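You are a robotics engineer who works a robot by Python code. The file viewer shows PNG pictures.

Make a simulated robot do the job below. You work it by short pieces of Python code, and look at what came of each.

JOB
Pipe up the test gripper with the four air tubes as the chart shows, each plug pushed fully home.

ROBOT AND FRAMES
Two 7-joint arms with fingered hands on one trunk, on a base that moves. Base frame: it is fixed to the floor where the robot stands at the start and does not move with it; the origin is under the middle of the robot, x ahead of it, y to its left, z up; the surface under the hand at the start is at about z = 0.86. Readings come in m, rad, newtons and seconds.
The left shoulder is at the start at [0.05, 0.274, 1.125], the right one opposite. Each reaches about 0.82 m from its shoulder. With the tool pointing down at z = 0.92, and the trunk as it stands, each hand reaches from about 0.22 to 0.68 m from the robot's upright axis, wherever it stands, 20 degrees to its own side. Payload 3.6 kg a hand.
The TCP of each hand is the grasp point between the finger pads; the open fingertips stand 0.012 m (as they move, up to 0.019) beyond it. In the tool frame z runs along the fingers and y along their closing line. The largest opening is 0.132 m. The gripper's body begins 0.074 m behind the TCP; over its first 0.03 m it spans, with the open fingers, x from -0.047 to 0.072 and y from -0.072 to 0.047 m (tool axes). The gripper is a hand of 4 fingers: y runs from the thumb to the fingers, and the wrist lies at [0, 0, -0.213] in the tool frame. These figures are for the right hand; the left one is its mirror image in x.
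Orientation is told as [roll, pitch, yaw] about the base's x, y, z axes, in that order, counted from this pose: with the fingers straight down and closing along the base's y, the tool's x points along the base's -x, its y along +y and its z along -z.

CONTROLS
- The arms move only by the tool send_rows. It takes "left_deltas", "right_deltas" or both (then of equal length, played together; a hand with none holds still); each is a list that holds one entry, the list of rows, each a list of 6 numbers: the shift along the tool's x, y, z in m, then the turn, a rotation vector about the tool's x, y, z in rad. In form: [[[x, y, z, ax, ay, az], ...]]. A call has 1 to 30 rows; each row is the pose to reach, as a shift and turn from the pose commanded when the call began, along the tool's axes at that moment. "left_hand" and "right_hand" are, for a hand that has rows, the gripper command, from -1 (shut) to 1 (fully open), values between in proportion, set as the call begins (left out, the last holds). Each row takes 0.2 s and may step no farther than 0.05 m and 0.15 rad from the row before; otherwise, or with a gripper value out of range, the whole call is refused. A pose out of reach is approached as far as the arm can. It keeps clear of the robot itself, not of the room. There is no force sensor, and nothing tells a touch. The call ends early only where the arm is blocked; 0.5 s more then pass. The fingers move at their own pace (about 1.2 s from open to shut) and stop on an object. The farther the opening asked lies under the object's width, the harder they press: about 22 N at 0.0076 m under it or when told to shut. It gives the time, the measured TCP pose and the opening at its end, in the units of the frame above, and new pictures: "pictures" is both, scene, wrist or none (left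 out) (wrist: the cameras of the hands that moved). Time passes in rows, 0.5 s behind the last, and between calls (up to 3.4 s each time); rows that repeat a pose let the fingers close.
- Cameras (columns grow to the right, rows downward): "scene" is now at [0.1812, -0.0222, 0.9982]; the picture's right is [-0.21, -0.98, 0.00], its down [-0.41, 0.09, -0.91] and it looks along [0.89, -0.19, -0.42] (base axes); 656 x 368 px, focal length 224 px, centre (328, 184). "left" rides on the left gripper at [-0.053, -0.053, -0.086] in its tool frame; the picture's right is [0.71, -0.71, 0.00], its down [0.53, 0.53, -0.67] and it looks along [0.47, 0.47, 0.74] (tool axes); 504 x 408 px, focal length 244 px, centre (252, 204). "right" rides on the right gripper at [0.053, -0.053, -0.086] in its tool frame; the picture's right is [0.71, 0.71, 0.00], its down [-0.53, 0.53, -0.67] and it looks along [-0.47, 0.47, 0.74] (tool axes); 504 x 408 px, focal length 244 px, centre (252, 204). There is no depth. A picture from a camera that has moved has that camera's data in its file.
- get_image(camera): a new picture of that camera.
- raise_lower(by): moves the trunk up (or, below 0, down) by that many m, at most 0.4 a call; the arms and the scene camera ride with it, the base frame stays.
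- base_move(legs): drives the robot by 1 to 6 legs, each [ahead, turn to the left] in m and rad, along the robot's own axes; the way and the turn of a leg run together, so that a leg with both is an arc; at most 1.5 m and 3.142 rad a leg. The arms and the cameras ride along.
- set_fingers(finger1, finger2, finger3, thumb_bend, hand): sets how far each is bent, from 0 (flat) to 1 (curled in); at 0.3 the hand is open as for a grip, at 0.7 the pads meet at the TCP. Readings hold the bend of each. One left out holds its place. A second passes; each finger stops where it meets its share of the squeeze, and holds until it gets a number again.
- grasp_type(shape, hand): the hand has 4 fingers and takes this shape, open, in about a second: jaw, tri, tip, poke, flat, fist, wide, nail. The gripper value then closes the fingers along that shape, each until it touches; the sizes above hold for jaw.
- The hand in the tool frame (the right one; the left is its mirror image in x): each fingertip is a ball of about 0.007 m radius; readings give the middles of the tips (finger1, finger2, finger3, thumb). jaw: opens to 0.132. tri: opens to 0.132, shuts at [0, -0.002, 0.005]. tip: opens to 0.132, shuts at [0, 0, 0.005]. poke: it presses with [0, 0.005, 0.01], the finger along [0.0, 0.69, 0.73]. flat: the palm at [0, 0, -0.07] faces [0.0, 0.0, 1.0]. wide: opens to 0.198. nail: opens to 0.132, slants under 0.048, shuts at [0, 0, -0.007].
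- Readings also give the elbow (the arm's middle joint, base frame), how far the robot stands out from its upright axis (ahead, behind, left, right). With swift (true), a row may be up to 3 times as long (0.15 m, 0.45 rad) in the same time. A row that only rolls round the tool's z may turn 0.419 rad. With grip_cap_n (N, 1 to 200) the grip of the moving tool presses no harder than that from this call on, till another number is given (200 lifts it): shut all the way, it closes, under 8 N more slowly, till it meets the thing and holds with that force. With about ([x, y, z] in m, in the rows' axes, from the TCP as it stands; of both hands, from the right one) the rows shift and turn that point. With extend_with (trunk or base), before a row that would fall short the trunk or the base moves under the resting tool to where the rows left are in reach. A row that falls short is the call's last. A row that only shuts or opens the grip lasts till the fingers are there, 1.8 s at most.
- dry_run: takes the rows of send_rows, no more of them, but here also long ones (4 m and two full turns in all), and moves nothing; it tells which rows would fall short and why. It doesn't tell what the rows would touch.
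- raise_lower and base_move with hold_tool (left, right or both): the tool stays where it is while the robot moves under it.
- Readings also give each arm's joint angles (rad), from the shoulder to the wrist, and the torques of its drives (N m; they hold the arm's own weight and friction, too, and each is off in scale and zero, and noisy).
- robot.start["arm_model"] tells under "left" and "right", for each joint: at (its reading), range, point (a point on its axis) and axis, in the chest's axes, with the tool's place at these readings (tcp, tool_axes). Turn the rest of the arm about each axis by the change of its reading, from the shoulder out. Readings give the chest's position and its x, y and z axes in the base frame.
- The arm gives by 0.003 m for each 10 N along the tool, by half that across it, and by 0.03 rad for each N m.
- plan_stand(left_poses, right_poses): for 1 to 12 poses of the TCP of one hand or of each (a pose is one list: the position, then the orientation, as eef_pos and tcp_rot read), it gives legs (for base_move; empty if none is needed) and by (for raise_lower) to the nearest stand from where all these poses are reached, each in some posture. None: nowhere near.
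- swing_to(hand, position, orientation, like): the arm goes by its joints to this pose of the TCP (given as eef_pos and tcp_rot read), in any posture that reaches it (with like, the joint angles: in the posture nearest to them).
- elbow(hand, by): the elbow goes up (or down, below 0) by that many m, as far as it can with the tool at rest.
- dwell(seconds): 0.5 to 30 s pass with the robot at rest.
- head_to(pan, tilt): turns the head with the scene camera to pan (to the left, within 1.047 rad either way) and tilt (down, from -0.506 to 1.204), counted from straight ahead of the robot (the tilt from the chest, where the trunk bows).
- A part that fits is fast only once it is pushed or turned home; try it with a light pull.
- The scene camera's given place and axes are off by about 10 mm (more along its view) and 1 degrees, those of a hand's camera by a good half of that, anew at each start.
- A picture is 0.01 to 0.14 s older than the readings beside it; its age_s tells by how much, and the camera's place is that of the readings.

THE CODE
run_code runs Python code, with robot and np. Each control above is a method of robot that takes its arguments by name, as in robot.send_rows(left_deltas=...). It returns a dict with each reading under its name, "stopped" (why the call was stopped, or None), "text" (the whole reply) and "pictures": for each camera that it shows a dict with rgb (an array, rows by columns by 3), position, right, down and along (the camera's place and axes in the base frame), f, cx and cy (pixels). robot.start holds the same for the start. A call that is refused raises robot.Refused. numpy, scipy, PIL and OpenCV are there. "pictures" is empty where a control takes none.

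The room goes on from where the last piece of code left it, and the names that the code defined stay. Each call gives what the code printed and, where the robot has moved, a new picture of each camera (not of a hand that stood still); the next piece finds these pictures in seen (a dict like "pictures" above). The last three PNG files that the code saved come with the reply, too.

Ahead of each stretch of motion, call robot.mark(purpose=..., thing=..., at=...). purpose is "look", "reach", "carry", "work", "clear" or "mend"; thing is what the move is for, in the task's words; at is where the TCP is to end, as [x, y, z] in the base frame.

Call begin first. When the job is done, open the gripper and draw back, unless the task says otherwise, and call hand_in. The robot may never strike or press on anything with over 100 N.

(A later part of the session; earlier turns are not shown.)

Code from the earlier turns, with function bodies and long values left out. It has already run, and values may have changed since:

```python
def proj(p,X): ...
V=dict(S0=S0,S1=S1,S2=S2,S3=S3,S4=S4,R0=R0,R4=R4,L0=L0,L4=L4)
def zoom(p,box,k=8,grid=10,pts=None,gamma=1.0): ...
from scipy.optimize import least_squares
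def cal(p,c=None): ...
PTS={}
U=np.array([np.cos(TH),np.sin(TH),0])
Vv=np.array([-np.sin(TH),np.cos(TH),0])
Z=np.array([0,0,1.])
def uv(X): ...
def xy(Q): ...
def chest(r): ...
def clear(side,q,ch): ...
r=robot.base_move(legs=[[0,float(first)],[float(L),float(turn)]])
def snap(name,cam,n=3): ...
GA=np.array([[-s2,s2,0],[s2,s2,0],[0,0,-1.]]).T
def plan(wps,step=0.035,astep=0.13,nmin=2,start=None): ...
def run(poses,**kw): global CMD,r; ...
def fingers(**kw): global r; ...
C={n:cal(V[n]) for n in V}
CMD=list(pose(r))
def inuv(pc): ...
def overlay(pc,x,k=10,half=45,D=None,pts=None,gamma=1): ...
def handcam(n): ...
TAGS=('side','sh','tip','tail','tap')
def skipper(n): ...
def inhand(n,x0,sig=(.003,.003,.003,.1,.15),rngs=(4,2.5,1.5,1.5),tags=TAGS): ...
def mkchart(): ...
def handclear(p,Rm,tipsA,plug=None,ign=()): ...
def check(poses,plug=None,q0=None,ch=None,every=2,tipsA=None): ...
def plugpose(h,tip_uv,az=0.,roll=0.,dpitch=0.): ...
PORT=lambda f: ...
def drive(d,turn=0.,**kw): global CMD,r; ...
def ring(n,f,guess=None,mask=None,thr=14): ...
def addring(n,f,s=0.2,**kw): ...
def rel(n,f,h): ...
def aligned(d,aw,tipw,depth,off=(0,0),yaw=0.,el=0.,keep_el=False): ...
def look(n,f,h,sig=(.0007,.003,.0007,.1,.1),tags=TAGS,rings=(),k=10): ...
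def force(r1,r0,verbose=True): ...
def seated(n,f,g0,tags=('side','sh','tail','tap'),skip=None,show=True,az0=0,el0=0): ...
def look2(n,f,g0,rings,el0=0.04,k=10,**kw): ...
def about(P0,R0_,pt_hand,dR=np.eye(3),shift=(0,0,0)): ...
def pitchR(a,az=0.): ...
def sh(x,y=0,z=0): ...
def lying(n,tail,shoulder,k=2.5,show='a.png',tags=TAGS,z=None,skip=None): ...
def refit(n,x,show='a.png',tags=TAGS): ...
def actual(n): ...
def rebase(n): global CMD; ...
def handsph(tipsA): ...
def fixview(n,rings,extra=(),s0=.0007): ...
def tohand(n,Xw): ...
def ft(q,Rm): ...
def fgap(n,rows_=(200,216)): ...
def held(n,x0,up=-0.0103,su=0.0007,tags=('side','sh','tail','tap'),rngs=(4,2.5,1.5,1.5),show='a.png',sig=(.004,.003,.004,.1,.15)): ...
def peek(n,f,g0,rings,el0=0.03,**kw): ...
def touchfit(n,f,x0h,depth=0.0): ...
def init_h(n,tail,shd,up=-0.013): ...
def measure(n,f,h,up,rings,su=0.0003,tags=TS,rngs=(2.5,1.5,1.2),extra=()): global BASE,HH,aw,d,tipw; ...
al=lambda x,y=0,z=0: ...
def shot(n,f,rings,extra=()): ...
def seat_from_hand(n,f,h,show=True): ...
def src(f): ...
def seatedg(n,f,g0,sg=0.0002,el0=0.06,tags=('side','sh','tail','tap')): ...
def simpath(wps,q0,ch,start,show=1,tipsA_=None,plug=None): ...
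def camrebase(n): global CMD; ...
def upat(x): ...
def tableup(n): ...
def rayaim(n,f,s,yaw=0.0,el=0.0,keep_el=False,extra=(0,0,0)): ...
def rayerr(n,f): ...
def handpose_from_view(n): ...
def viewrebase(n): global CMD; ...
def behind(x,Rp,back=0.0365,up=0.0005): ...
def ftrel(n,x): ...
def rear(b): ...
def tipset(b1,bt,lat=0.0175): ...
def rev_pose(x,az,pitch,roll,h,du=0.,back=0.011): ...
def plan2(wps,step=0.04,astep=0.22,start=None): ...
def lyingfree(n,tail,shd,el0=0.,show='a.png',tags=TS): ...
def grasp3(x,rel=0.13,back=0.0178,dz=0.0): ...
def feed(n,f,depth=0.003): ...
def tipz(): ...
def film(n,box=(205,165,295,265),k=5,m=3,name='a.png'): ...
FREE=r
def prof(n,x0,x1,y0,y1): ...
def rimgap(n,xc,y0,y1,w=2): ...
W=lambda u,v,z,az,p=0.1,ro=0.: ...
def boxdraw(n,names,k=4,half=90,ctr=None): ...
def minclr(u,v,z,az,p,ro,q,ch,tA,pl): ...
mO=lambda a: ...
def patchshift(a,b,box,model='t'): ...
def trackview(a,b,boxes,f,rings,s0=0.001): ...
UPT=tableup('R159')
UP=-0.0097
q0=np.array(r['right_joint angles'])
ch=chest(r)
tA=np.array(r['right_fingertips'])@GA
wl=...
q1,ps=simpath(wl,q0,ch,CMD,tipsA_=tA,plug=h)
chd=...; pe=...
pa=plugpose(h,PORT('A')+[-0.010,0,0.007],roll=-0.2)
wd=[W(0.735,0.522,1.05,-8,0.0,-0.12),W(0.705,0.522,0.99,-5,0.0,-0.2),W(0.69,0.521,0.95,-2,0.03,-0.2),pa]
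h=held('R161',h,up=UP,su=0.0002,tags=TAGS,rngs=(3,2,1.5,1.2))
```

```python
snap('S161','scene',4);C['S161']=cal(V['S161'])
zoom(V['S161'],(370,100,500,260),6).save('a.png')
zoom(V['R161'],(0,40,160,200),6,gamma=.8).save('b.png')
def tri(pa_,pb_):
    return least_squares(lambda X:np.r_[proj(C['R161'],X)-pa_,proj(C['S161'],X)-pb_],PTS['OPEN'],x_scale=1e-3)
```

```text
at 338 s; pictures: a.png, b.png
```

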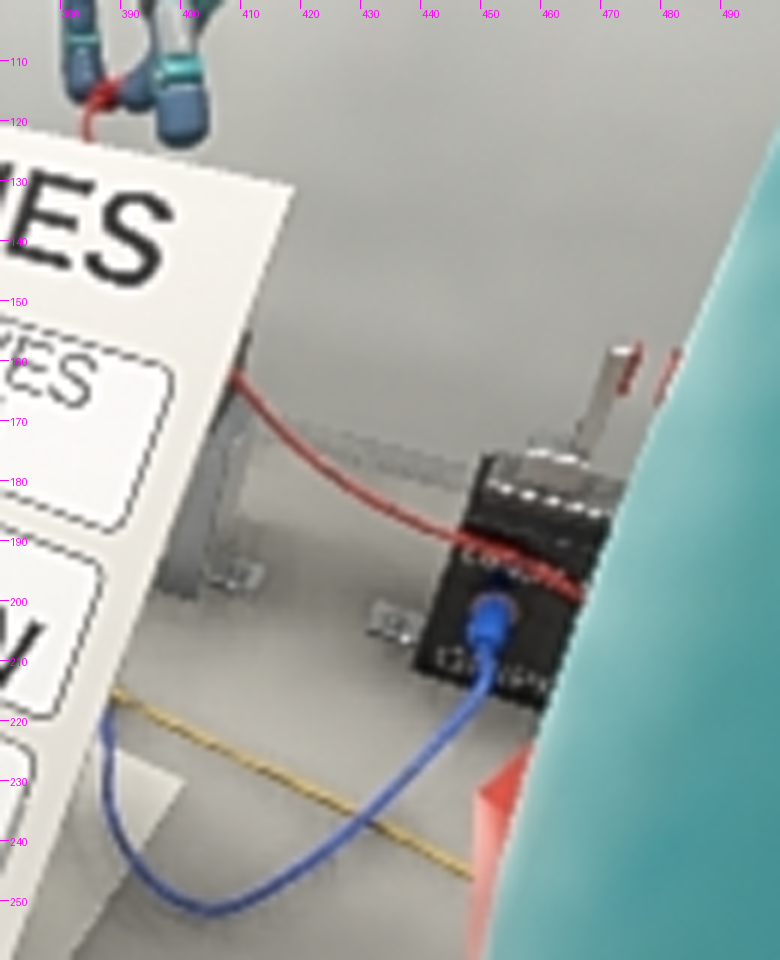

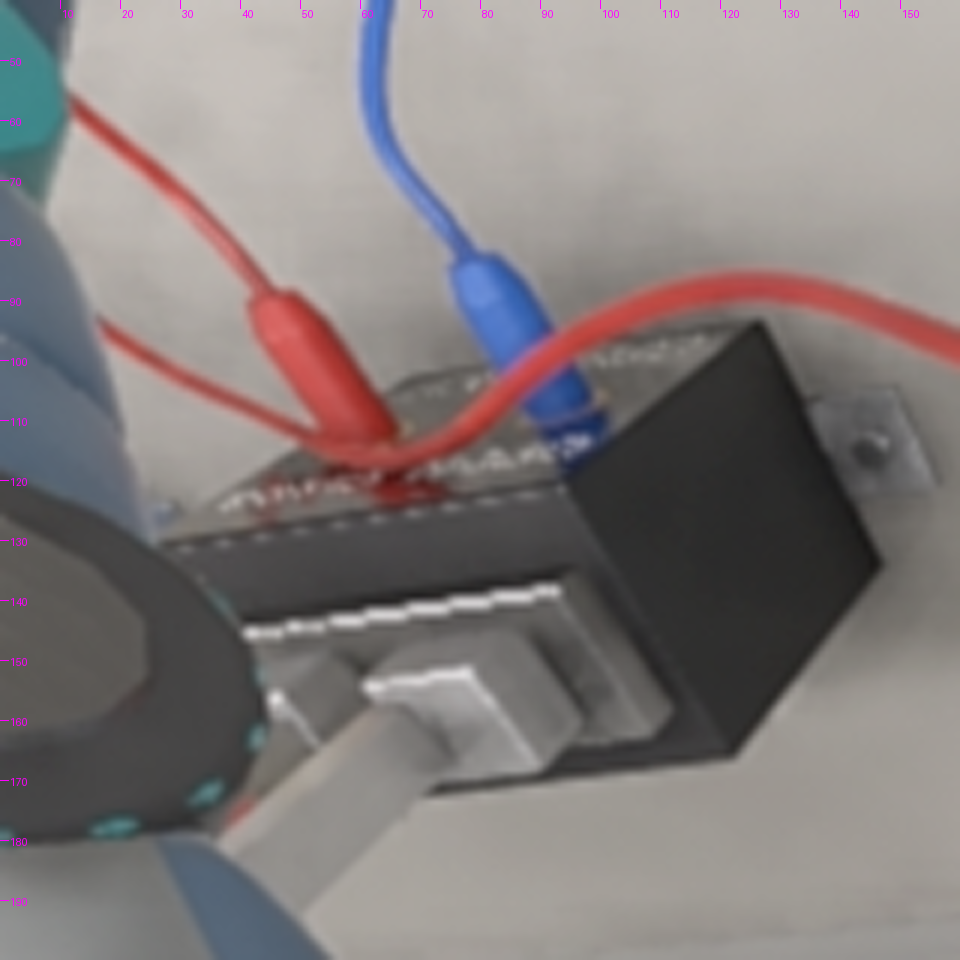

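```python
h161=h.copy()
q1=np.array(r['right_joint angles']);ch=chest(r);tA=np.array(r['right_fingertips'])@GA
pa=plugpose(h,PORT('A')+[-0.010,0,0.0075],roll=-0.2)
wd=[W(0.726,0.527,1.05,-8,0.0,-0.13),W(0.698,0.524,0.995,-5,0.0,-0.2),W(0.686,0.522,0.952,-2,0.025,-0.2),pa]
ps=plan(wd,step=0.022);check(ps,plug=h,every=1,tipsA=tA)
run(ps);force(r,FREE)
RGA=[('A',lambda a:(a<200 or a>340))]
snap('R162','right',6);C['R162']=cal(V['R162']);fixview('R162',RGA)
for nm,b in (('tail',(241,190,254,202)),('taper',(242,205,253,214))): print(nm,patchshift('R161','R162',b,'n'))
HH=h;d,aw,tipw=rel('R162','A',HH);rayerr('R162','A');BASE=[CMD[0].copy(),CMD[1].copy()]
overlay(handcam('R162'),HH,12,40,pts=proj(C['R162'],[PTS['A']]),gamma=.6).save('a.png')
zoom(V['R162'],(130,150,370,330),4,grid=20,pts=proj(C['R162'],[PTS[f]-a*U for f in('A','B','C','IN') for a in(0,0.028)]),gamma=.8).save('b.png')
```

```text
0  [ 0.22  1.74 -0.67  1.63  1.72 -1.18  0.94] [0.7  0.29 1.42] arm 61(31) [(65.4, 'chart', 'cam'), (90.4, 'sol', 'plug')]
1  [ 0.22  1.68 -0.69  1.61  1.69 -1.2   0.93] [0.7  0.29 1.41] arm 48(31) [(52.0, 'chart', 'cam'), (70.2, 'sol', 'plug')]
2  [ 0.24  1.62 -0.7   1.58  1.66 -1.23  0.93] [0.7  0.3  1.39] arm 36(31) [(40.0, 'chart', 'cam'), (51.0, 'sol', 'plug')]
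3  [ 0.25  1.57 -0.73  1.57  1.61 -1.24  0.94] [0.7  0.3  1.37] arm 25(31) [(28.2, 'chart', 'cam'), (34.6, 'sol', 'plug')]
4  [ 0.27  1.52 -0.75  1.57  1.57 -1.25  0.96] [0.7  0.31 1.36] arm 20(31) [(19.9, 'sol', 'plug'), (22.6, 'chart', 'cam')]
5  [ 0.28  1.47 -0.78  1.55  1.52 -1.26  0.96] [0.7  0.31 1.34] arm 22(31) [(17.3, 'sol', 'plug'), (24.6, 'chart', 'cam')]
6  [ 0.28  1.43 -0.8   1.55  1.47 -1.24  0.98] [0.7  0.32 1.33] arm 25(31) [(17.5, 'valves', 'plug'), (24.2, 'sol', 'plug')]
7  [ 0.28  1.38 -0.82  1.52  1.41 -1.22  0.97] [0.69 0.32 1.31] arm 23(31) [(13.5, 'valves', 'plug'), (26.8, 'chart', 'cam')]
8  [ 0.29  1.34 -0.85  1.49  1.35 -1.2   0.97] [0.69 0.32 1.3 ] arm 16(31) [(12.4, 'valves', 'plug'), (19.9, 'chart', 'cam')]
9  [ 0.29  1.31 -0.86  1.46  1.33 -1.19  0.96] [0.69 0.33 1.29] arm 14(31) [(10.8, 'valves', 'plug'), (14.6, 'pC', 'f1')]
t 340.1 stopped None tcp [0.6876 0.5223 0.9205] err mm [-0.7  0.9 -0.3] rot [-0.0022  0.0018 -0.0025]
  q [ 0.281  1.312 -0.848  1.471  1.325 -1.199  0.963] elbow [0.6886 0.323  1.2924] chest z 1.3804 chart/wall clr [ 0.013 31.     0.144]
  tau [6.83, 13.03, 5.08, 0.65, -0.06, -0.09, 0.09] bend [0.07, 0.65, 0.65, 0.24]
force by the hand (u,v,z) N [0.5 0.  0.7] resid [ 0.94 -1.15 -0.4   0.75 -0.07 -0.03  0.05]
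R162 A px [250.44 242.28] R 8.95 mad 0.03 n 43 off mm [-0.   -0.48  0.6 ]
view shift [ 0.56 -0.37  0.06  0.12  0.18 -0.03]
tail (array([247.5, 196. ]), array([-0.797 ,  0.1467]), np.float64(0.3694716740872753))
taper (array([247.5, 209.5]), array([0.0856, 0.1083]), np.float64(0.17152079517879795))
tip-port mm [-10.94   0.76   8.08] plug yaw,el deg [-0.1 -0.1]
ray [ 1.   -0.17 -0.72] miss at face (v,z) mm [-1.06  0.21]
at 340 s; pictures: scene, right, a.png, b.png
```

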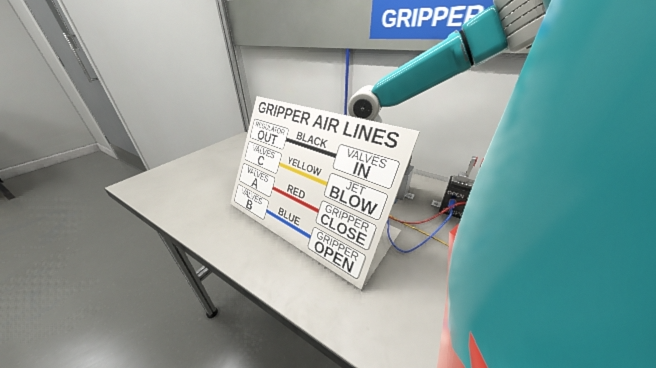

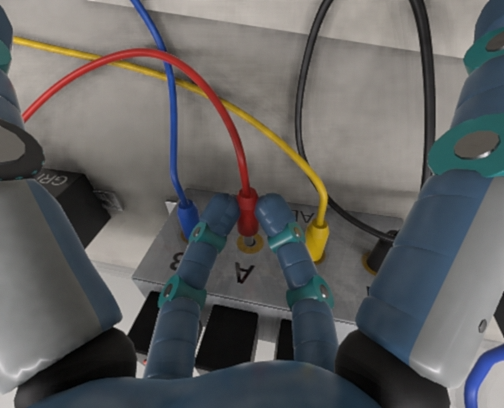

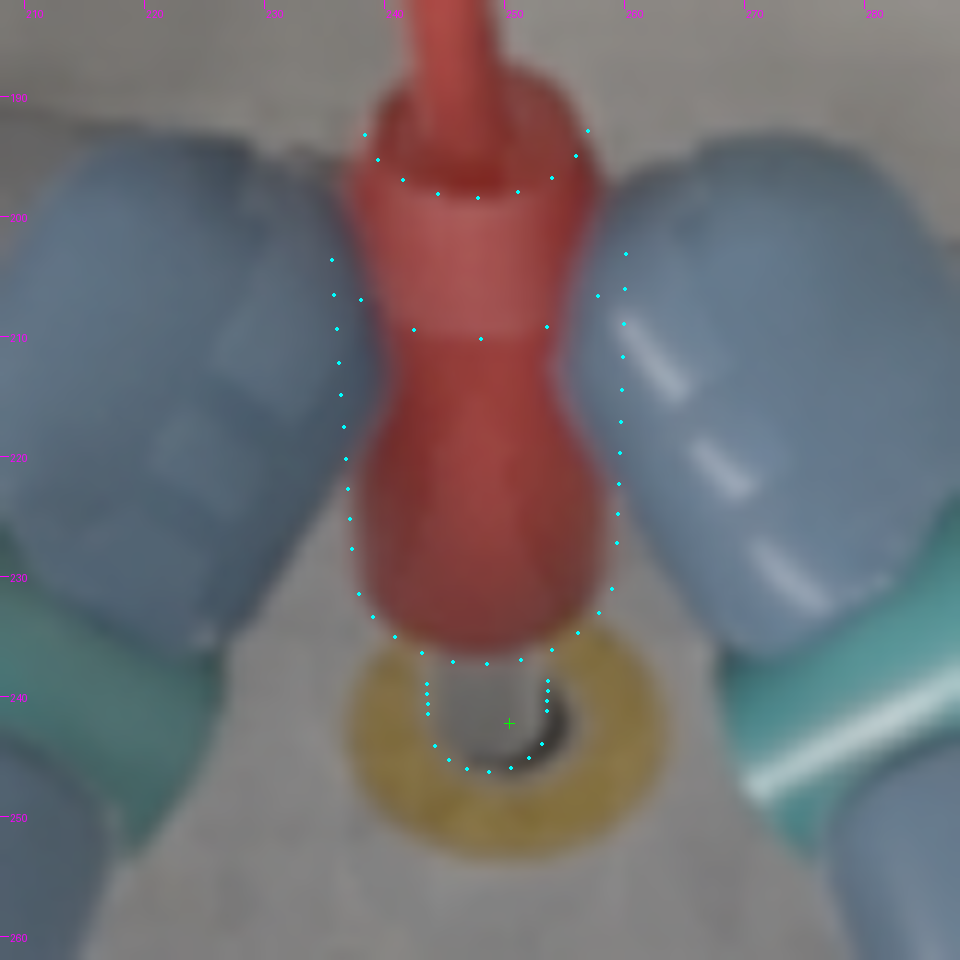

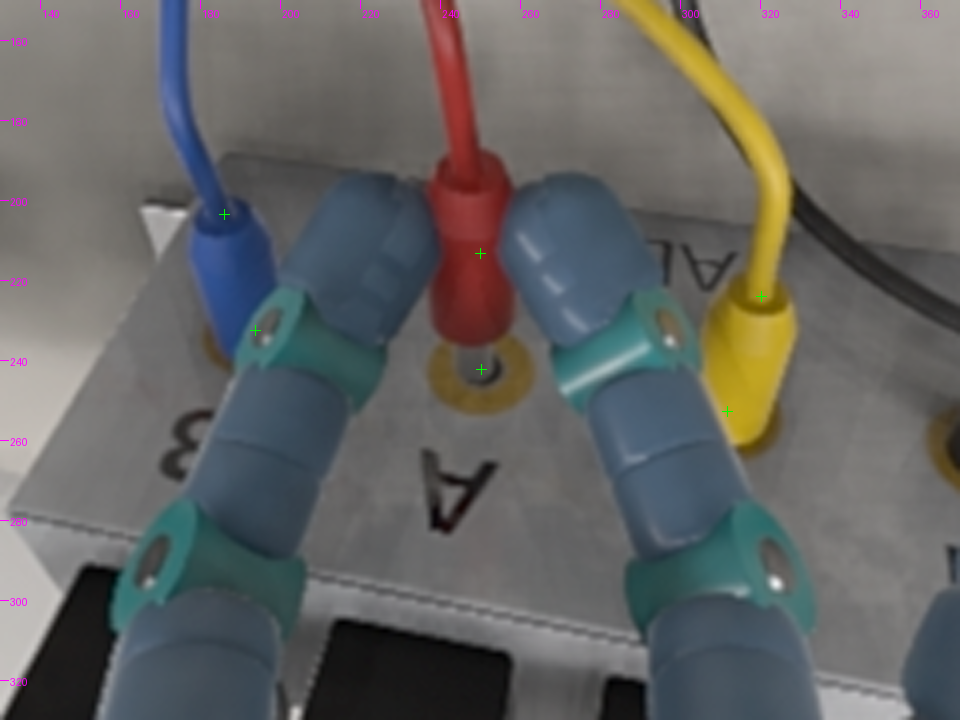

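```python
h=held('R162',h,up=UP,su=0.0002,tags=('side','sh','stem','tail','tap'),rngs=(1.5,1.2),show=None)
h=(h+h161)/2;HH=h;d,aw,tipw=rel('R162','A',HH);rayerr('R162','A')
p1=rayaim('R162','A',0.0032,keep_el=True,yaw=np.arctan2(aw[1],aw[0]))
print(uv(p1[0]-CMD[0])*1e3)
run(plan([p1],step=0.005,nmin=2))
snap('R163','right',6);C['R163']=cal(V['R163'])
FA=[(232,258,258,286),(168,250,184,272),(296,208,316,224),(360,246,372,276)]
trackview('R162','R163',FA,'A',RGA)
for nm,b in (('tail',(241,190,254,202)),('taper',(242,205,253,214))): print(nm,patchshift('R162','R163',b,'n'))
d,aw,tipw=rel('R163','A',HH);rayerr('R163','A');BASE=[CMD[0].copy(),CMD[1].copy()]
overlay(handcam('R163'),HH,12,40,pts=proj(C['R163'],[PTS['A']]),gamma=.6).save('a.png')
zoom(V['R163'],(220,215,280,265),14,gamma=.6).save('b.png')
```

```text
R162 shoulder mm [ 29.3  -0.2 -11.2] yaw,el deg [-0.8 -4.6] tip [ 42.3  -0.4 -12.2] sd [0.3 0.1 0.2 0.7 0.5] rms 0.13 tips [[10.0, 10.5, -7.2], [9.8, -10.5, -6.6]]
tip-port mm [-11.05   0.51   7.81] plug yaw,el deg [-0.6 -0.6]
ray [ 1.   -0.17 -0.72] miss at face (v,z) mm [-1.32 -0.14]
[ 7.8497  0.0189 -5.5063]
t 340.9 stopped None tcp [0.6956 0.5215 0.9147] err mm [-0.5  0.1 -0.6] rot [-0.0008  0.0032 -0.0024]
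  q [ 0.278  1.3   -0.85   1.428  1.33  -1.185  0.929] elbow [0.6847 0.326  1.289 ] chest z 1.3804 chart/wall clr [ 0.017 31.     0.142]
  tau [6.97, 12.49, 5.24, 0.49, 0.05, -0.1, 0.03] bend [0.07, 0.65, 0.65, 0.24]
(232, 258, 258, 286) [-1.407  2.988  0.074] 0.37
(168, 250, 184, 272) [-6.23   2.227  0.085] 0.66
(296, 208, 316, 224) [ 2.834 -1.121  0.047] 0.29
(360, 246, 372, 276) [ 7.433  1.271 -0.023] 0.28
R163 A px [249.59 242.9 ] R 9.07 mad 0.03 n 43 off mm [-0.   -1.09 -0.71]
view shift [ 0.98  0.77 -0.03  0.1  -0.26  1.75] res [ 0.14 -0.1  -0.29 -0.14  0.08  0.25  0.03 -0.02]
tail (array([247.5, 196. ]), array([-0.0276, -0.037 ]), np.float64(0.22426083479539888))
taper (array([247.5, 209.5]), array([-0.1411,  0.0082]), np.float64(0.10774061748761463))
tip-port mm [-3.07 -0.39  1.5 ] plug yaw,el deg [-0.9 -0.6]
ray [ 1.   -0.17 -0.71] miss at face (v,z) mm [-0.92 -0.69]
at 341 s; pictures: scene, right, a.png, b.png
```

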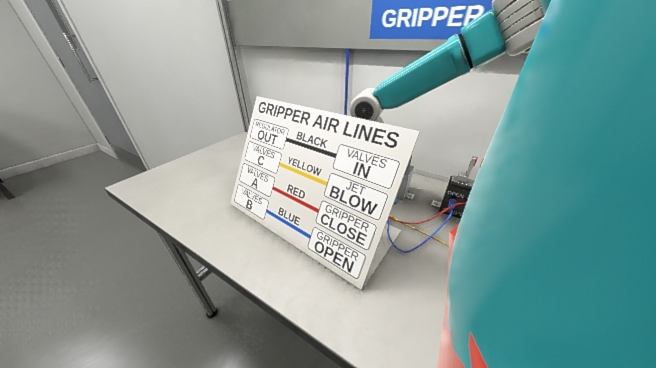

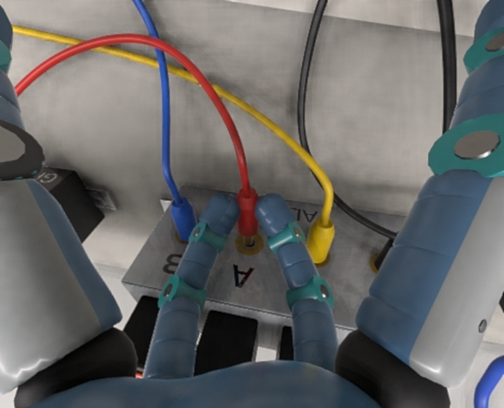

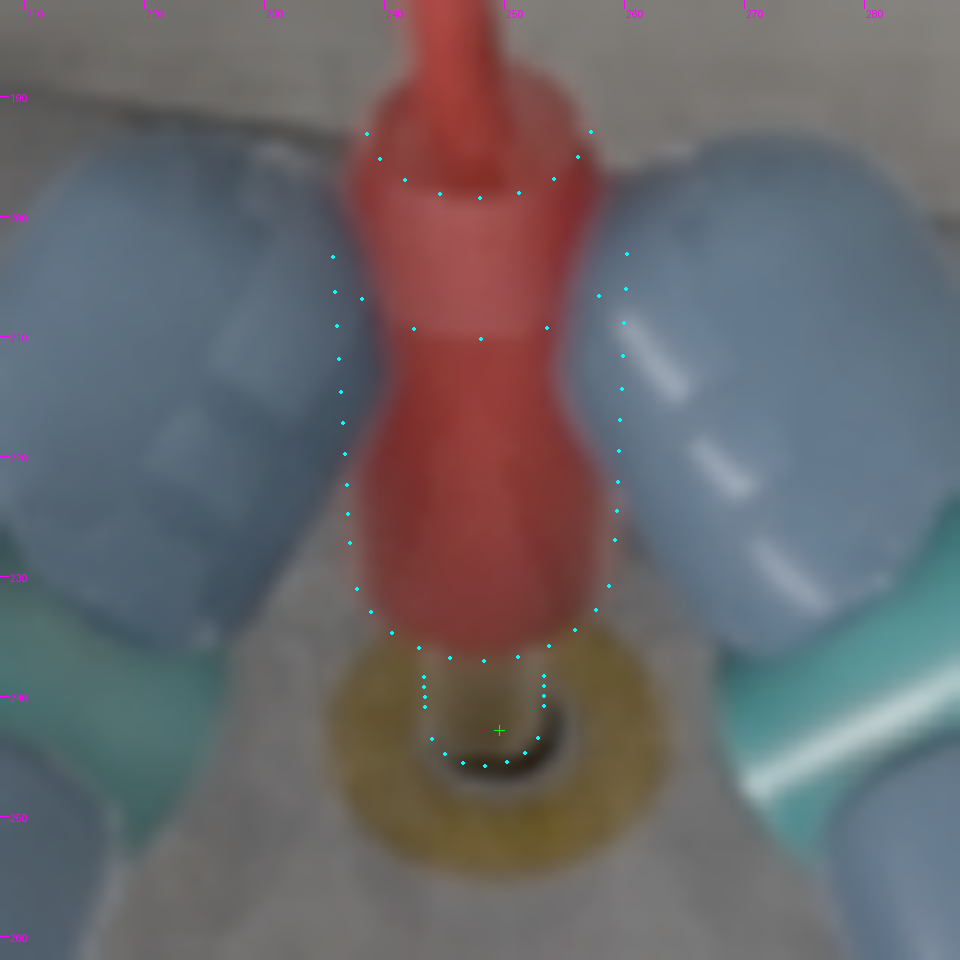

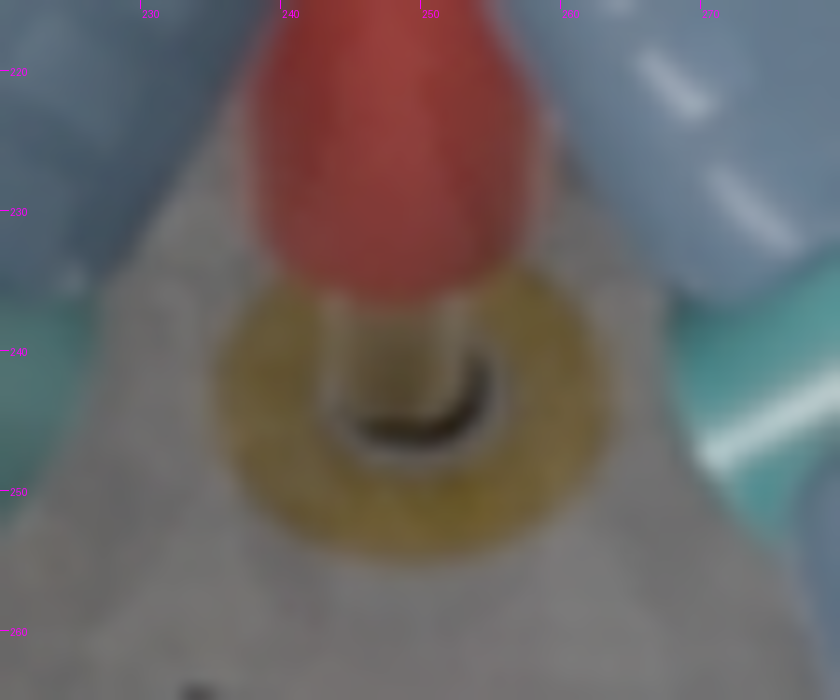

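```python
yw=np.arctan2(aw[1],aw[0])
ps=[rayaim('R163','A',0.0022,keep_el=True,yaw=yw,extra=(0,0.0002,0.0003)),rayaim('R163','A',0.0009,keep_el=True,yaw=yw,extra=(0,0.0002,0.0002))]
print(uv(ps[-1][0]-CMD[0])*1e3)
run(ps);force(r,FREE)
snap('R164','right',6);C['R164']=cal(V['R164'])
FA=[(232,262,256,288),(298,208,316,224),(318,246,332,268),(222,306,262,322),(118,268,142,292)]
trackview('R163','R164',FA[:3],'A',RGA)
for nm,b in (('tail',(241,190,254,202)),('taper',(242,205,253,214))): print(nm,patchshift('R163','R164',b,'n'))
d,aw,tipw=rel('R164','A',HH);rayerr('R164','A');BASE=[CMD[0].copy(),CMD[1].copy()]
overlay(handcam('R164'),HH,12,40,pts=proj(C['R164'],[PTS['A']]),gamma=.6).save('a.png')
zoom(V['R164'],(220,215,280,265),14,gamma=.6).save('b.png')
```

```text
[ 2.166   0.7469 -0.6591]
t 341.7 stopped None tcp [0.6974 0.523  0.9143] err mm [-0.9  0.9 -0.3] rot [ 0.0013  0.0012 -0.0069]
  q [ 0.283  1.295 -0.85   1.414  1.332 -1.187  0.918] elbow [0.6846 0.3277 1.2898] chest z 1.3804 chart/wall clr [ 0.019 31.     0.141]
  tau [6.73, 12.46, 5.2, 0.31, -0.05, -0.09, 0.02] bend [0.07, 0.65, 0.65, 0.24]
force by the hand (u,v,z) N [ 0.5 -0.   0.2] resid [ 0.98 -1.61 -0.17  0.44 -0.06 -0.04 -0.02]
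(232, 262, 256, 288) [-2.989 -1.775  0.008] 0.19
(298, 208, 316, 224) [-1.875 -2.05   0.006] 0.15
(318, 246, 332, 268) [-1.92  -1.885 -0.015] 0.1
R164 A px [246.96 240.77] R 9.05 mad 0.03 n 43 off mm [0.   0.52 0.76]
view shift [-0.37 -0.68  0.01  0.23  0.29  0.53] res [-0.02 -0.06  0.05 -0.02 -0.02  0.03 -0.    0.05]
tail (array([247.5, 196. ]), array([ 0.0066, -0.0251]), np.float64(0.12983420159416828))
taper (array([247.5, 209.5]), array([ 0.1117, -0.0213]), np.float64(0.1119393460244291))
tip-port mm [-0.76  1.14  1.03] plug yaw,el deg [-0.7 -0.5]
ray [ 1.   -0.18 -0.72] miss at face (v,z) mm [1.   0.48]
at 342 s; pictures: scene, a.png, b.png
```

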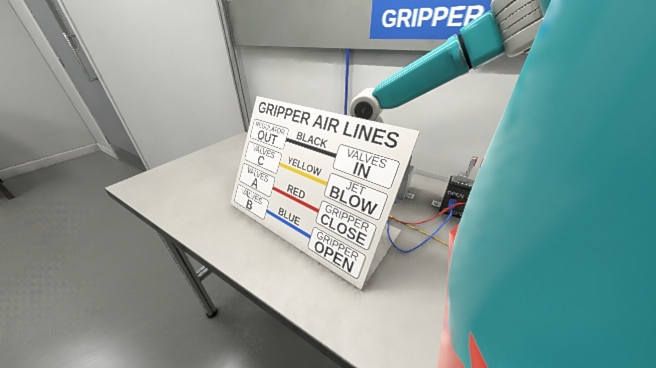

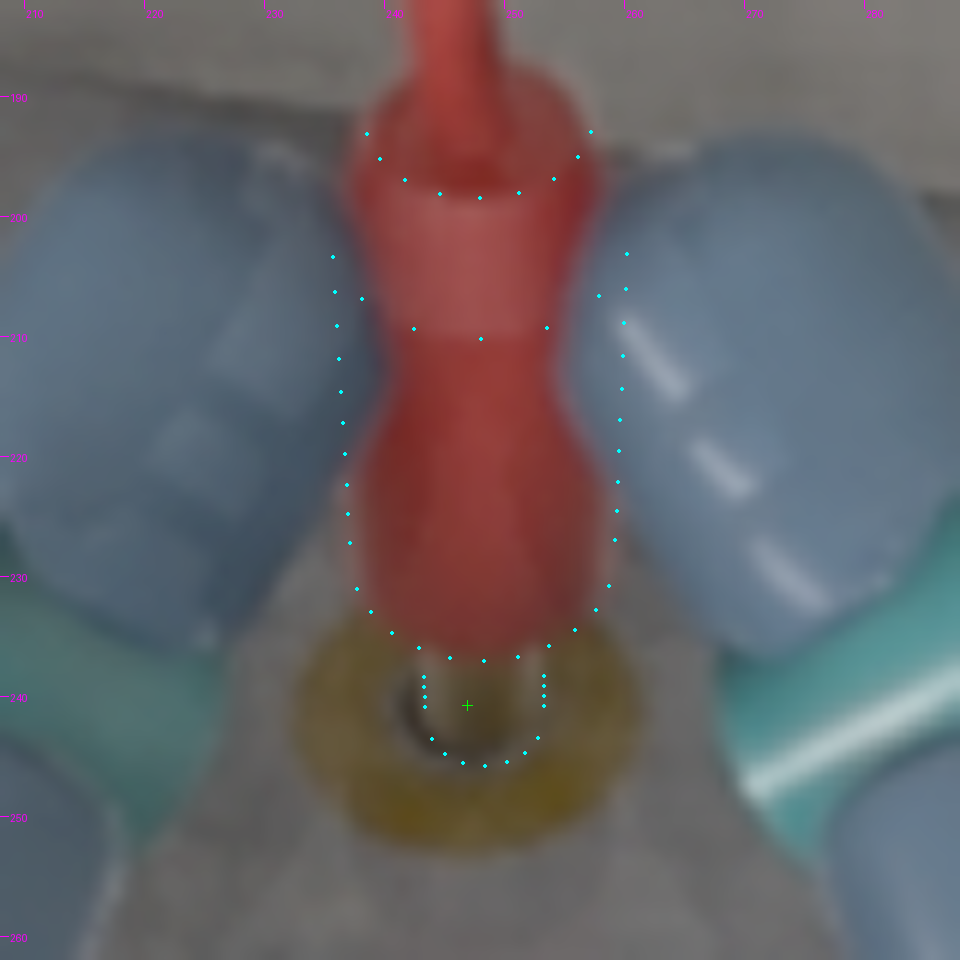

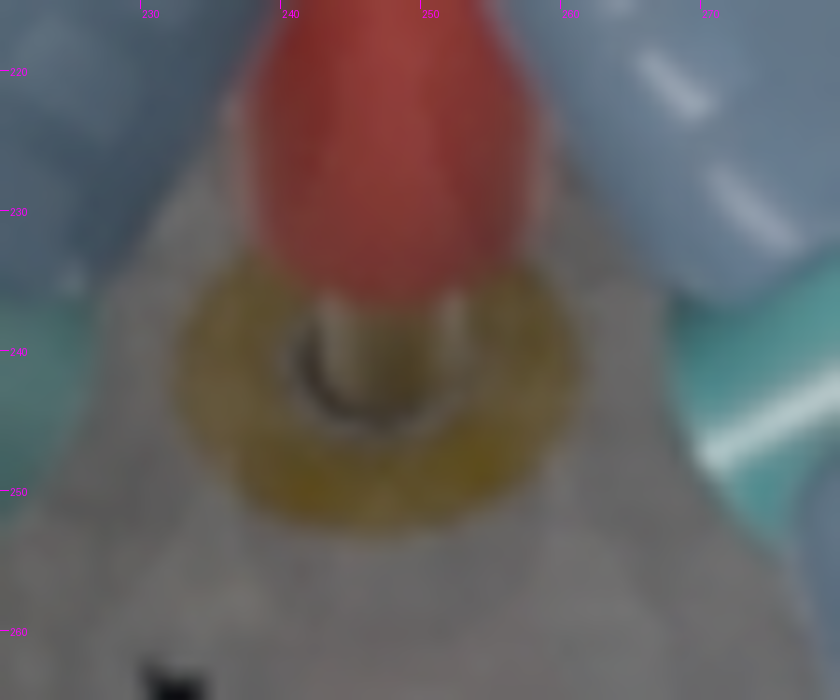

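```python
B0=[CMD[0].copy(),CMD[1].copy()]
run([sh(0.0001,-0.0008,-0.0004)])
snap('R165','right',6);C['R165']=cal(V['R165'])
trackview('R164','R165',[(229,260,253,286),(296,206,314,222),(316,244,330,266)],'A',RGA)
for nm,b in (('tail',(241,190,254,202)),('taper',(242,205,253,214))): print(nm,patchshift('R163','R165',b,'n'))
d,aw,tipw=rel('R165','A',HH);rayerr('R165','A');BASE=[CMD[0].copy(),CMD[1].copy()]
zoom(V['R165'],(220,215,280,265),14,gamma=.6).save('b.png')
```

```text
t 342.0 stopped None tcp [0.6974 0.5229 0.9141] err mm [-1.   1.6 -0.1] rot [ 0.0013  0.004  -0.0053]
  q [ 0.283  1.295 -0.85   1.414  1.33  -1.185  0.918] elbow [0.6846 0.3277 1.2898] chest z 1.3804 chart/wall clr [ 0.019 31.     0.141]
  tau [6.99, 12.84, 5.21, 0.67, -0.04, -0.15, 0.03] bend [0.07, 0.65, 0.65, 0.24]
(229, 260, 253, 286) [0.136 0.215 0.004] 0.11
(296, 206, 314, 222) [0.2   0.208 0.003] 0.15
(316, 244, 330, 266) [ 0.204  0.367 -0.013] 0.06
R165 A px [247.06 241.06] R 9.03 mad 0.05 n 43 off mm [0.   0.51 0.73]
view shift [-0.35 -0.61  0.03  0.2  -0.12 -0.23] res [-0.03  0.04  0.    0.02 -0.01 -0.05  0.03 -0.03]
tail (array([247.5, 196. ]), array([ 0.0603, -0.0115]), np.float64(0.19797740156914795))
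taper (array([247.5, 209.5]), array([0.0584, 0.0108]), np.float64(0.11213000442113114))
tip-port mm [-0.76  1.02  0.89] plug yaw,el deg [-0.7 -0.5]
ray [ 1.   -0.18 -0.72] miss at face (v,z) mm [0.88 0.34]
at 342 s; pictures: scene, b.png
```

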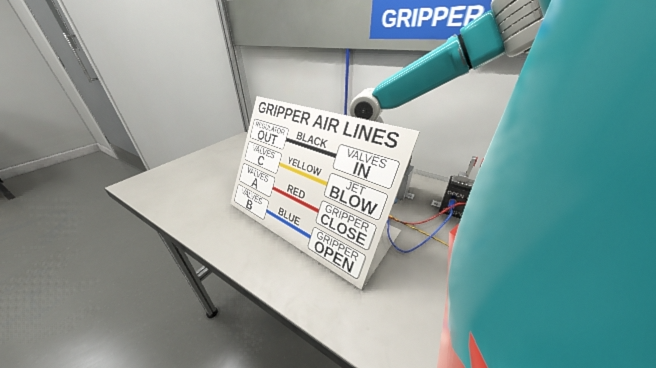

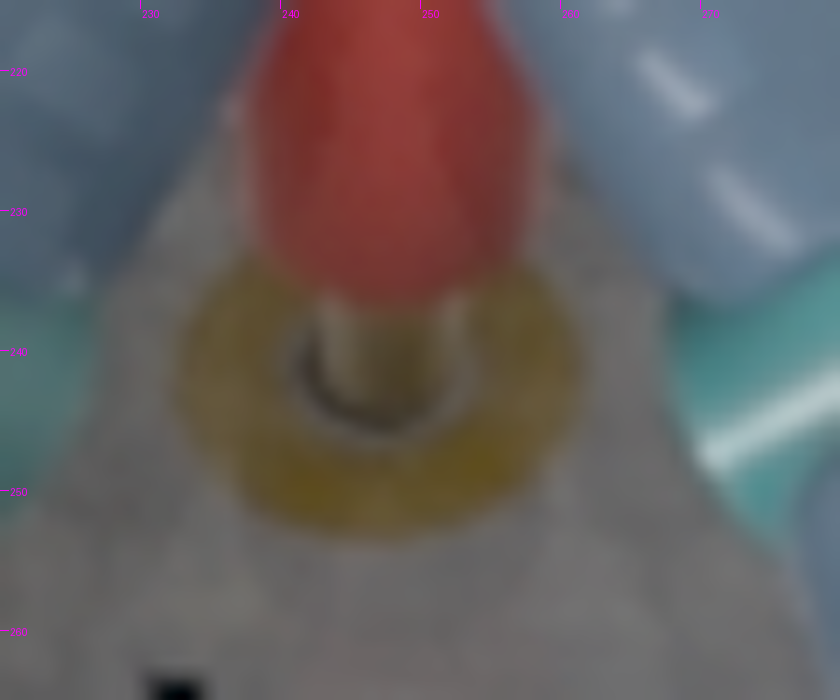

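```python
B0=[CMD[0].copy(),CMD[1].copy()]
run([sh(0.0004,-0.0006,-0.0004)])
snap('R166','right',6);C['R166']=cal(V['R166'])
trackview('R164','R166',[(229,260,253,286),(296,206,314,222),(316,244,330,266)],'A',RGA)
for nm,b in (('tail',(241,190,254,202)),('taper',(242,205,253,214))): print(nm,patchshift('R163','R166',b,'n'))
d,aw,tipw=rel('R166','A',HH);rayerr('R166','A');BASE=[CMD[0].copy(),CMD[1].copy()]
zoom(V['R166'],(220,215,280,265),14,gamma=.6).save('b.png')
```

```text
t 342.6 stopped None tcp [0.6973 0.5216 0.9139] err mm [-1.4  0.9  0.1] rot [ 0.0013  0.004  -0.0053]
  q [ 0.278  1.297 -0.85   1.415  1.33  -1.182  0.918] elbow [0.6838 0.3253 1.2889] chest z 1.3804 chart/wall clr [ 0.019 31.     0.141]
  tau [6.57, 13.41, 5.21, 0.02, -0.04, -0.12, 0.01] bend [0.07, 0.65, 0.65, 0.24]
(229, 260, 253, 286) [2.583 1.956 0.004] 0.24
(296, 206, 314, 222) [2.548 1.341 0.013] 0.22
(316, 244, 330, 266) [ 3.128  1.956 -0.001] 0.11
R166 A px [249.41 242.49] R 8.98 mad 0.05 n 43 off mm [0.   0.69 1.79]
view shift [-0.25 -1.34  0.83  0.46 -0.54 -1.28] res [ 0.04  0.09  0.01  0.04 -0.02 -0.12 -0.03 -0.01]
tail (array([247.5, 196. ]), array([-0.2445, -0.6361]), np.float64(0.2980612444035076))
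taper (array([247.5, 209.5]), array([-0.0632, -0.2131]), np.float64(0.15891543768004593))
tip-port mm [-0.65 -0.61  0.04] plug yaw,el deg [-0.7 -0.6]
ray [ 1.   -0.17 -0.72] miss at face (v,z) mm [-0.72 -0.43]
at 343 s; pictures: scene, b.png
```

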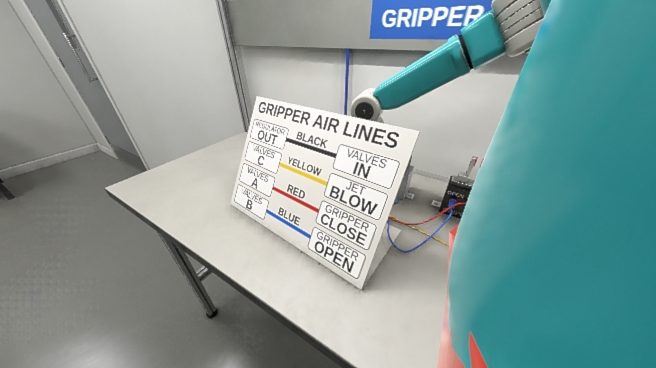

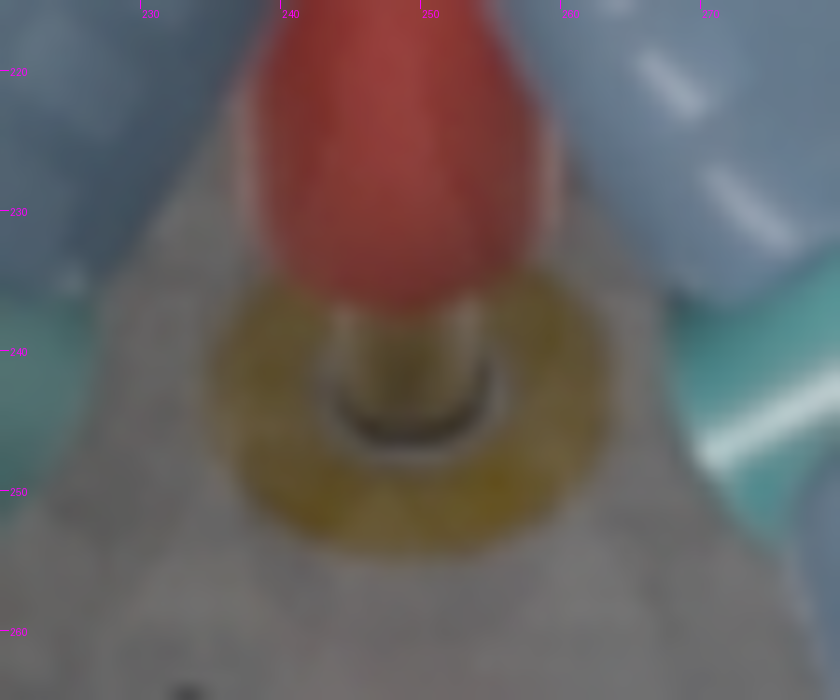

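```python
B0=[CMD[0].copy(),CMD[1].copy()]
ps=[sh(0.001,0.0005,0.0008),sh(0.0024,0.0007,0.001),sh(0.004,0.0007,0.001)]
robot.mark(purpose='work',thing='second red plug into VALVES A',at=ps[-1][0].tolist())
run(ps);force(r,FREE)
snap('R167','right',6);C['R167']=cal(V['R167'])
trackview('R166','R167',[(232,262,256,288),(298,207,316,223),(319,246,333,268)],'A',RGA)
HH=held('R167',h,up=UP,su=0.0002,tags=('sh','tail','tap','side'),rngs=(2,1.5,1.2),show=None);d,aw,tipw=rel('R167','A',HH);BASE=[CMD[0].copy(),CMD[1].copy()]
zoom(V['R167'],(220,210,280,260),14,gamma=.6).save('b.png')
```

```text
t 343.5 stopped None tcp [0.7002 0.5211 0.9158] err mm [-2.5 -0.4  1. ] rot [ 0.002   0.0033 -0.0031]
  q [ 0.279  1.299 -0.846  1.408  1.337 -1.183  0.908] elbow [0.6864 0.327  1.2901] chest z 1.3804 chart/wall clr [ 0.021 31.     0.14 ]
  tau [6.63, 14.43, 5.12, -0.82, -0.5, -0.2, 0.03] bend [0.07, 0.65, 0.65, 0.24]
force by the hand (u,v,z) N [ 2.8 -0.2  0.7] resid [ 1.04 -1.02 -0.28  0.18 -0.04 -0.03 -0.02]
(232, 262, 256, 288) [-0.812 -5.618 -0.003] 0.23
(298, 207, 316, 223) [-0.557 -4.62  -0.004] 0.27
(319, 246, 333, 268) [-0.58  -5.61   0.041] 0.09
R167 A px [248.74 237.26] R 9.10 mad 0.05 n 43 off mm [ 0.   -0.59  0.27]
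view shift [ 0.65 -0.1  -0.29  0.44  0.21  0.58] res [ 0.06 -0.08 -0.01 -0.11 -0.01  0.15 -0.05  0.02]
R167 shoulder mm [ 28.9   0.1 -11.3] yaw,el deg [ 0.1 -5.1] tip [ 41.8   0.1 -12.5] sd [0.3 0.3 0.3 1.5 0.8] rms 0.14 tips [[10.0, 10.5, -7.2], [9.8, -10.5, -6.6]]
tip-port mm [1.24 0.45 1.34] plug yaw,el deg [-0.5 -1.7]
at 344 s; pictures: scene, b.png
```

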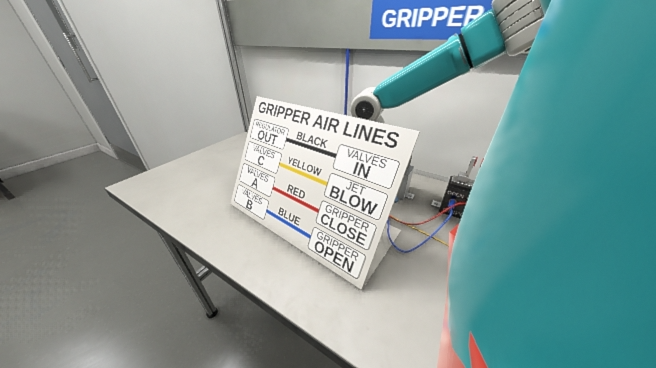

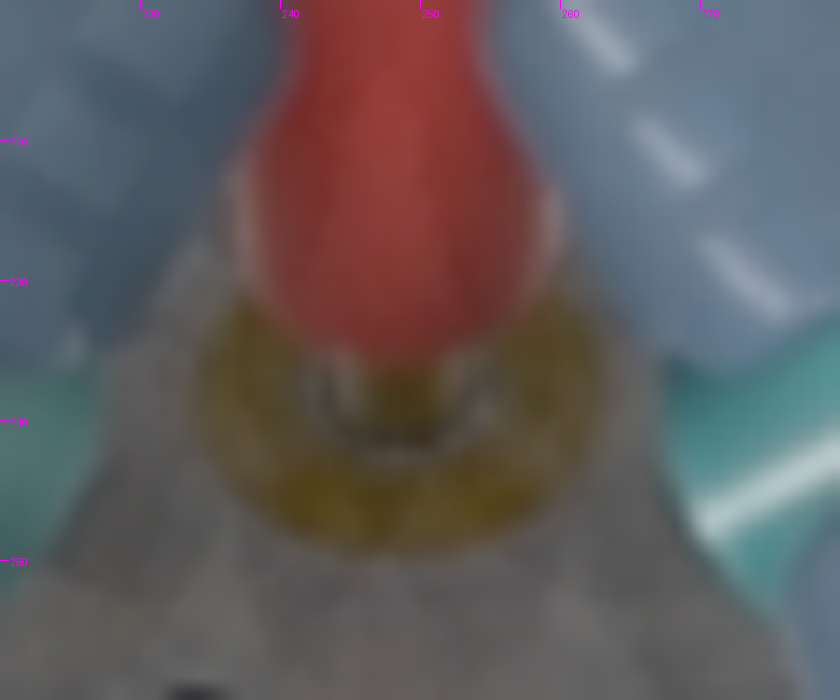

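```python
B0=[CMD[0].copy(),CMD[1].copy()]
run([sh(0.002,0.0001,-0.0003),sh(0.004,0.0001,-0.0005),sh(0.0062,0.0001,-0.0005)]);force(r,FREE)
snap('R168','right',6);C['R168']=cal(V['R168']);fixview('R168',RGA)
HH=held('R168',HH,up=UP-0.0007,su=0.0002,tags=('sh','tail','tap','side'),rngs=(2,1.5,1.2),show=None);d,aw,tipw=rel('R168','A',HH)
zoom(V['R168'],(220,205,280,255),14,gamma=.6).save('b.png')
```

```text
t 344.3 stopped None tcp [0.7045 0.5217 0.9139] err mm [-4.5  0.2 -0.4] rot [ 0.0034  0.0047 -0.0031]
  q [ 0.279  1.297 -0.845  1.388  1.346 -1.182  0.885] elbow [0.6864 0.327  1.2901] chest z 1.3812 chart/wall clr [ 0.025 31.     0.138]
  tau [6.31, 15.99, 5.14, -1.85, -1.22, -0.24, 0.02] bend [0.07, 0.65, 0.65, 0.24]
force by the hand (u,v,z) N [ 6.3 -0.1  0.5] resid [ 0.96 -1.2  -0.26  0.42 -0.05 -0.03 -0.03]
R168 A px [248.01 232.62] R 9.24 mad 0.15 n 43 off mm [ 0.   -0.16  1.  ]
view shift [ 0.35 -0.69  0.08  0.21  0.1  -0.01]
R168 shoulder mm [ 29.4  -0.1 -11.3] yaw,el deg [-0.5 -2.9] tip [ 42.4  -0.2 -12. ] sd [0.3 0.2 0.3 1.5 0.8] rms 0.15 tips [[10.0, 10.5, -7.2], [9.8, -10.5, -6.6]]
tip-port mm [7.31 0.35 1.09] plug yaw,el deg [-0.7  0.5]
at 344 s; pictures: scene, right, b.png
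```

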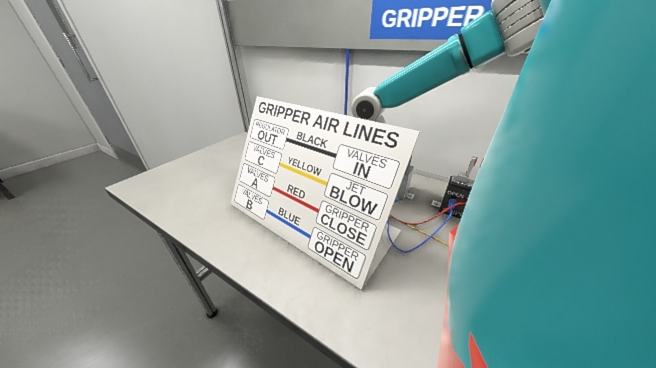

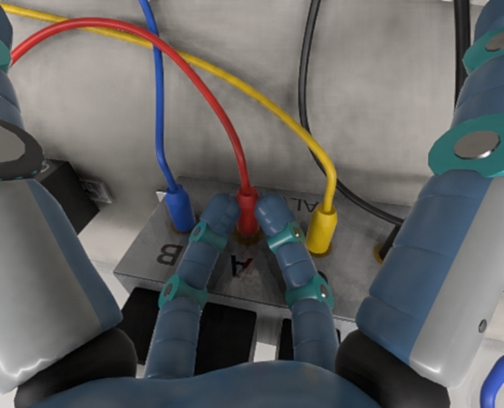

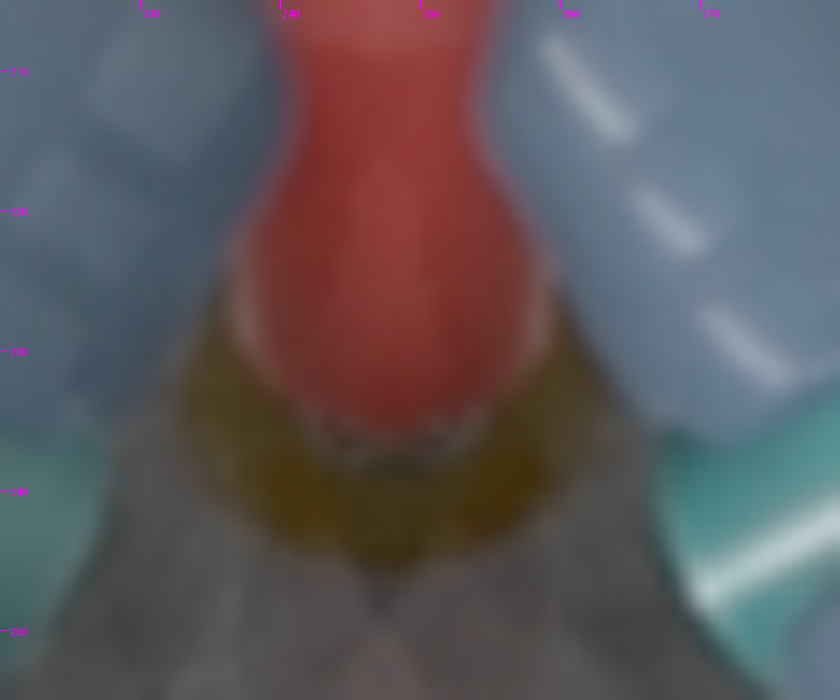

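```python
B0=[CMD[0].copy(),CMD[1].copy()]
run([sh(-0.0038)])
fingers(finger2=0.603,finger3=0.603)
snap('R169','right',6);C['R169']=cal(V['R169']);fixview('R169',RGA)
x=seated('R169','A',0.006,el0=0.02)
x=seatedg('R169','A',0.0058,sg=0.0005,el0=0.03)
overlay(inuv(C['R169']),x,10,45,pts=proj(C['R169'],[PTS['A']]),gamma=.6).save('a.png')
```

```text
t 344.8 stopped None tcp [0.704  0.5213 0.9142] err mm [-1.1 -0.3 -0.1] rot [ 0.0006  0.0019 -0.0021]
  q [ 0.278  1.3   -0.845  1.398  1.34  -1.183  0.894] elbow [0.6841 0.3258 1.2912] chest z 1.3806 chart/wall clr [ 0.025 31.     0.138]
  tau [6.56, 13.92, 4.95, -0.07, -0.32, -0.31, 0.09] bend [0.07, 0.65, 0.65, 0.24]
None [0.07, 0.59, 0.61, 0.24] tips(n,l,up) mm [[-68.0, 67.4, 8.7], [17.7, 17.9, -7.2], [15.9, -15.5, -5.6], [-67.5, -67.4, 8.7]]
R169 A px [249.05 235.57] R 9.05 mad 0.08 n 43 off mm [-0.   -0.54  0.45]
view shift [ 0.58 -0.24  0.04  0.07  0.17 -0.02]
R169 A gap mm 4.8 yaw,el [1.6 0.4] sd [0.6 0.2 0.3 0.6 0.8] rms 0.18 fingertips on plug (axial,lat,up) [[-14.6, 18.5, 0.6], [-17.4, -13.8, 8.8]]
R169 gap 5.4 [ 1.5 -0.3] rms 0.21 tips [[-14.1, 18.4, 0.2], [-16.9, -14.0, 8.3]] tips-port [-20.9   1.9   4.5]
at 346 s; pictures: scene, a.png
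```

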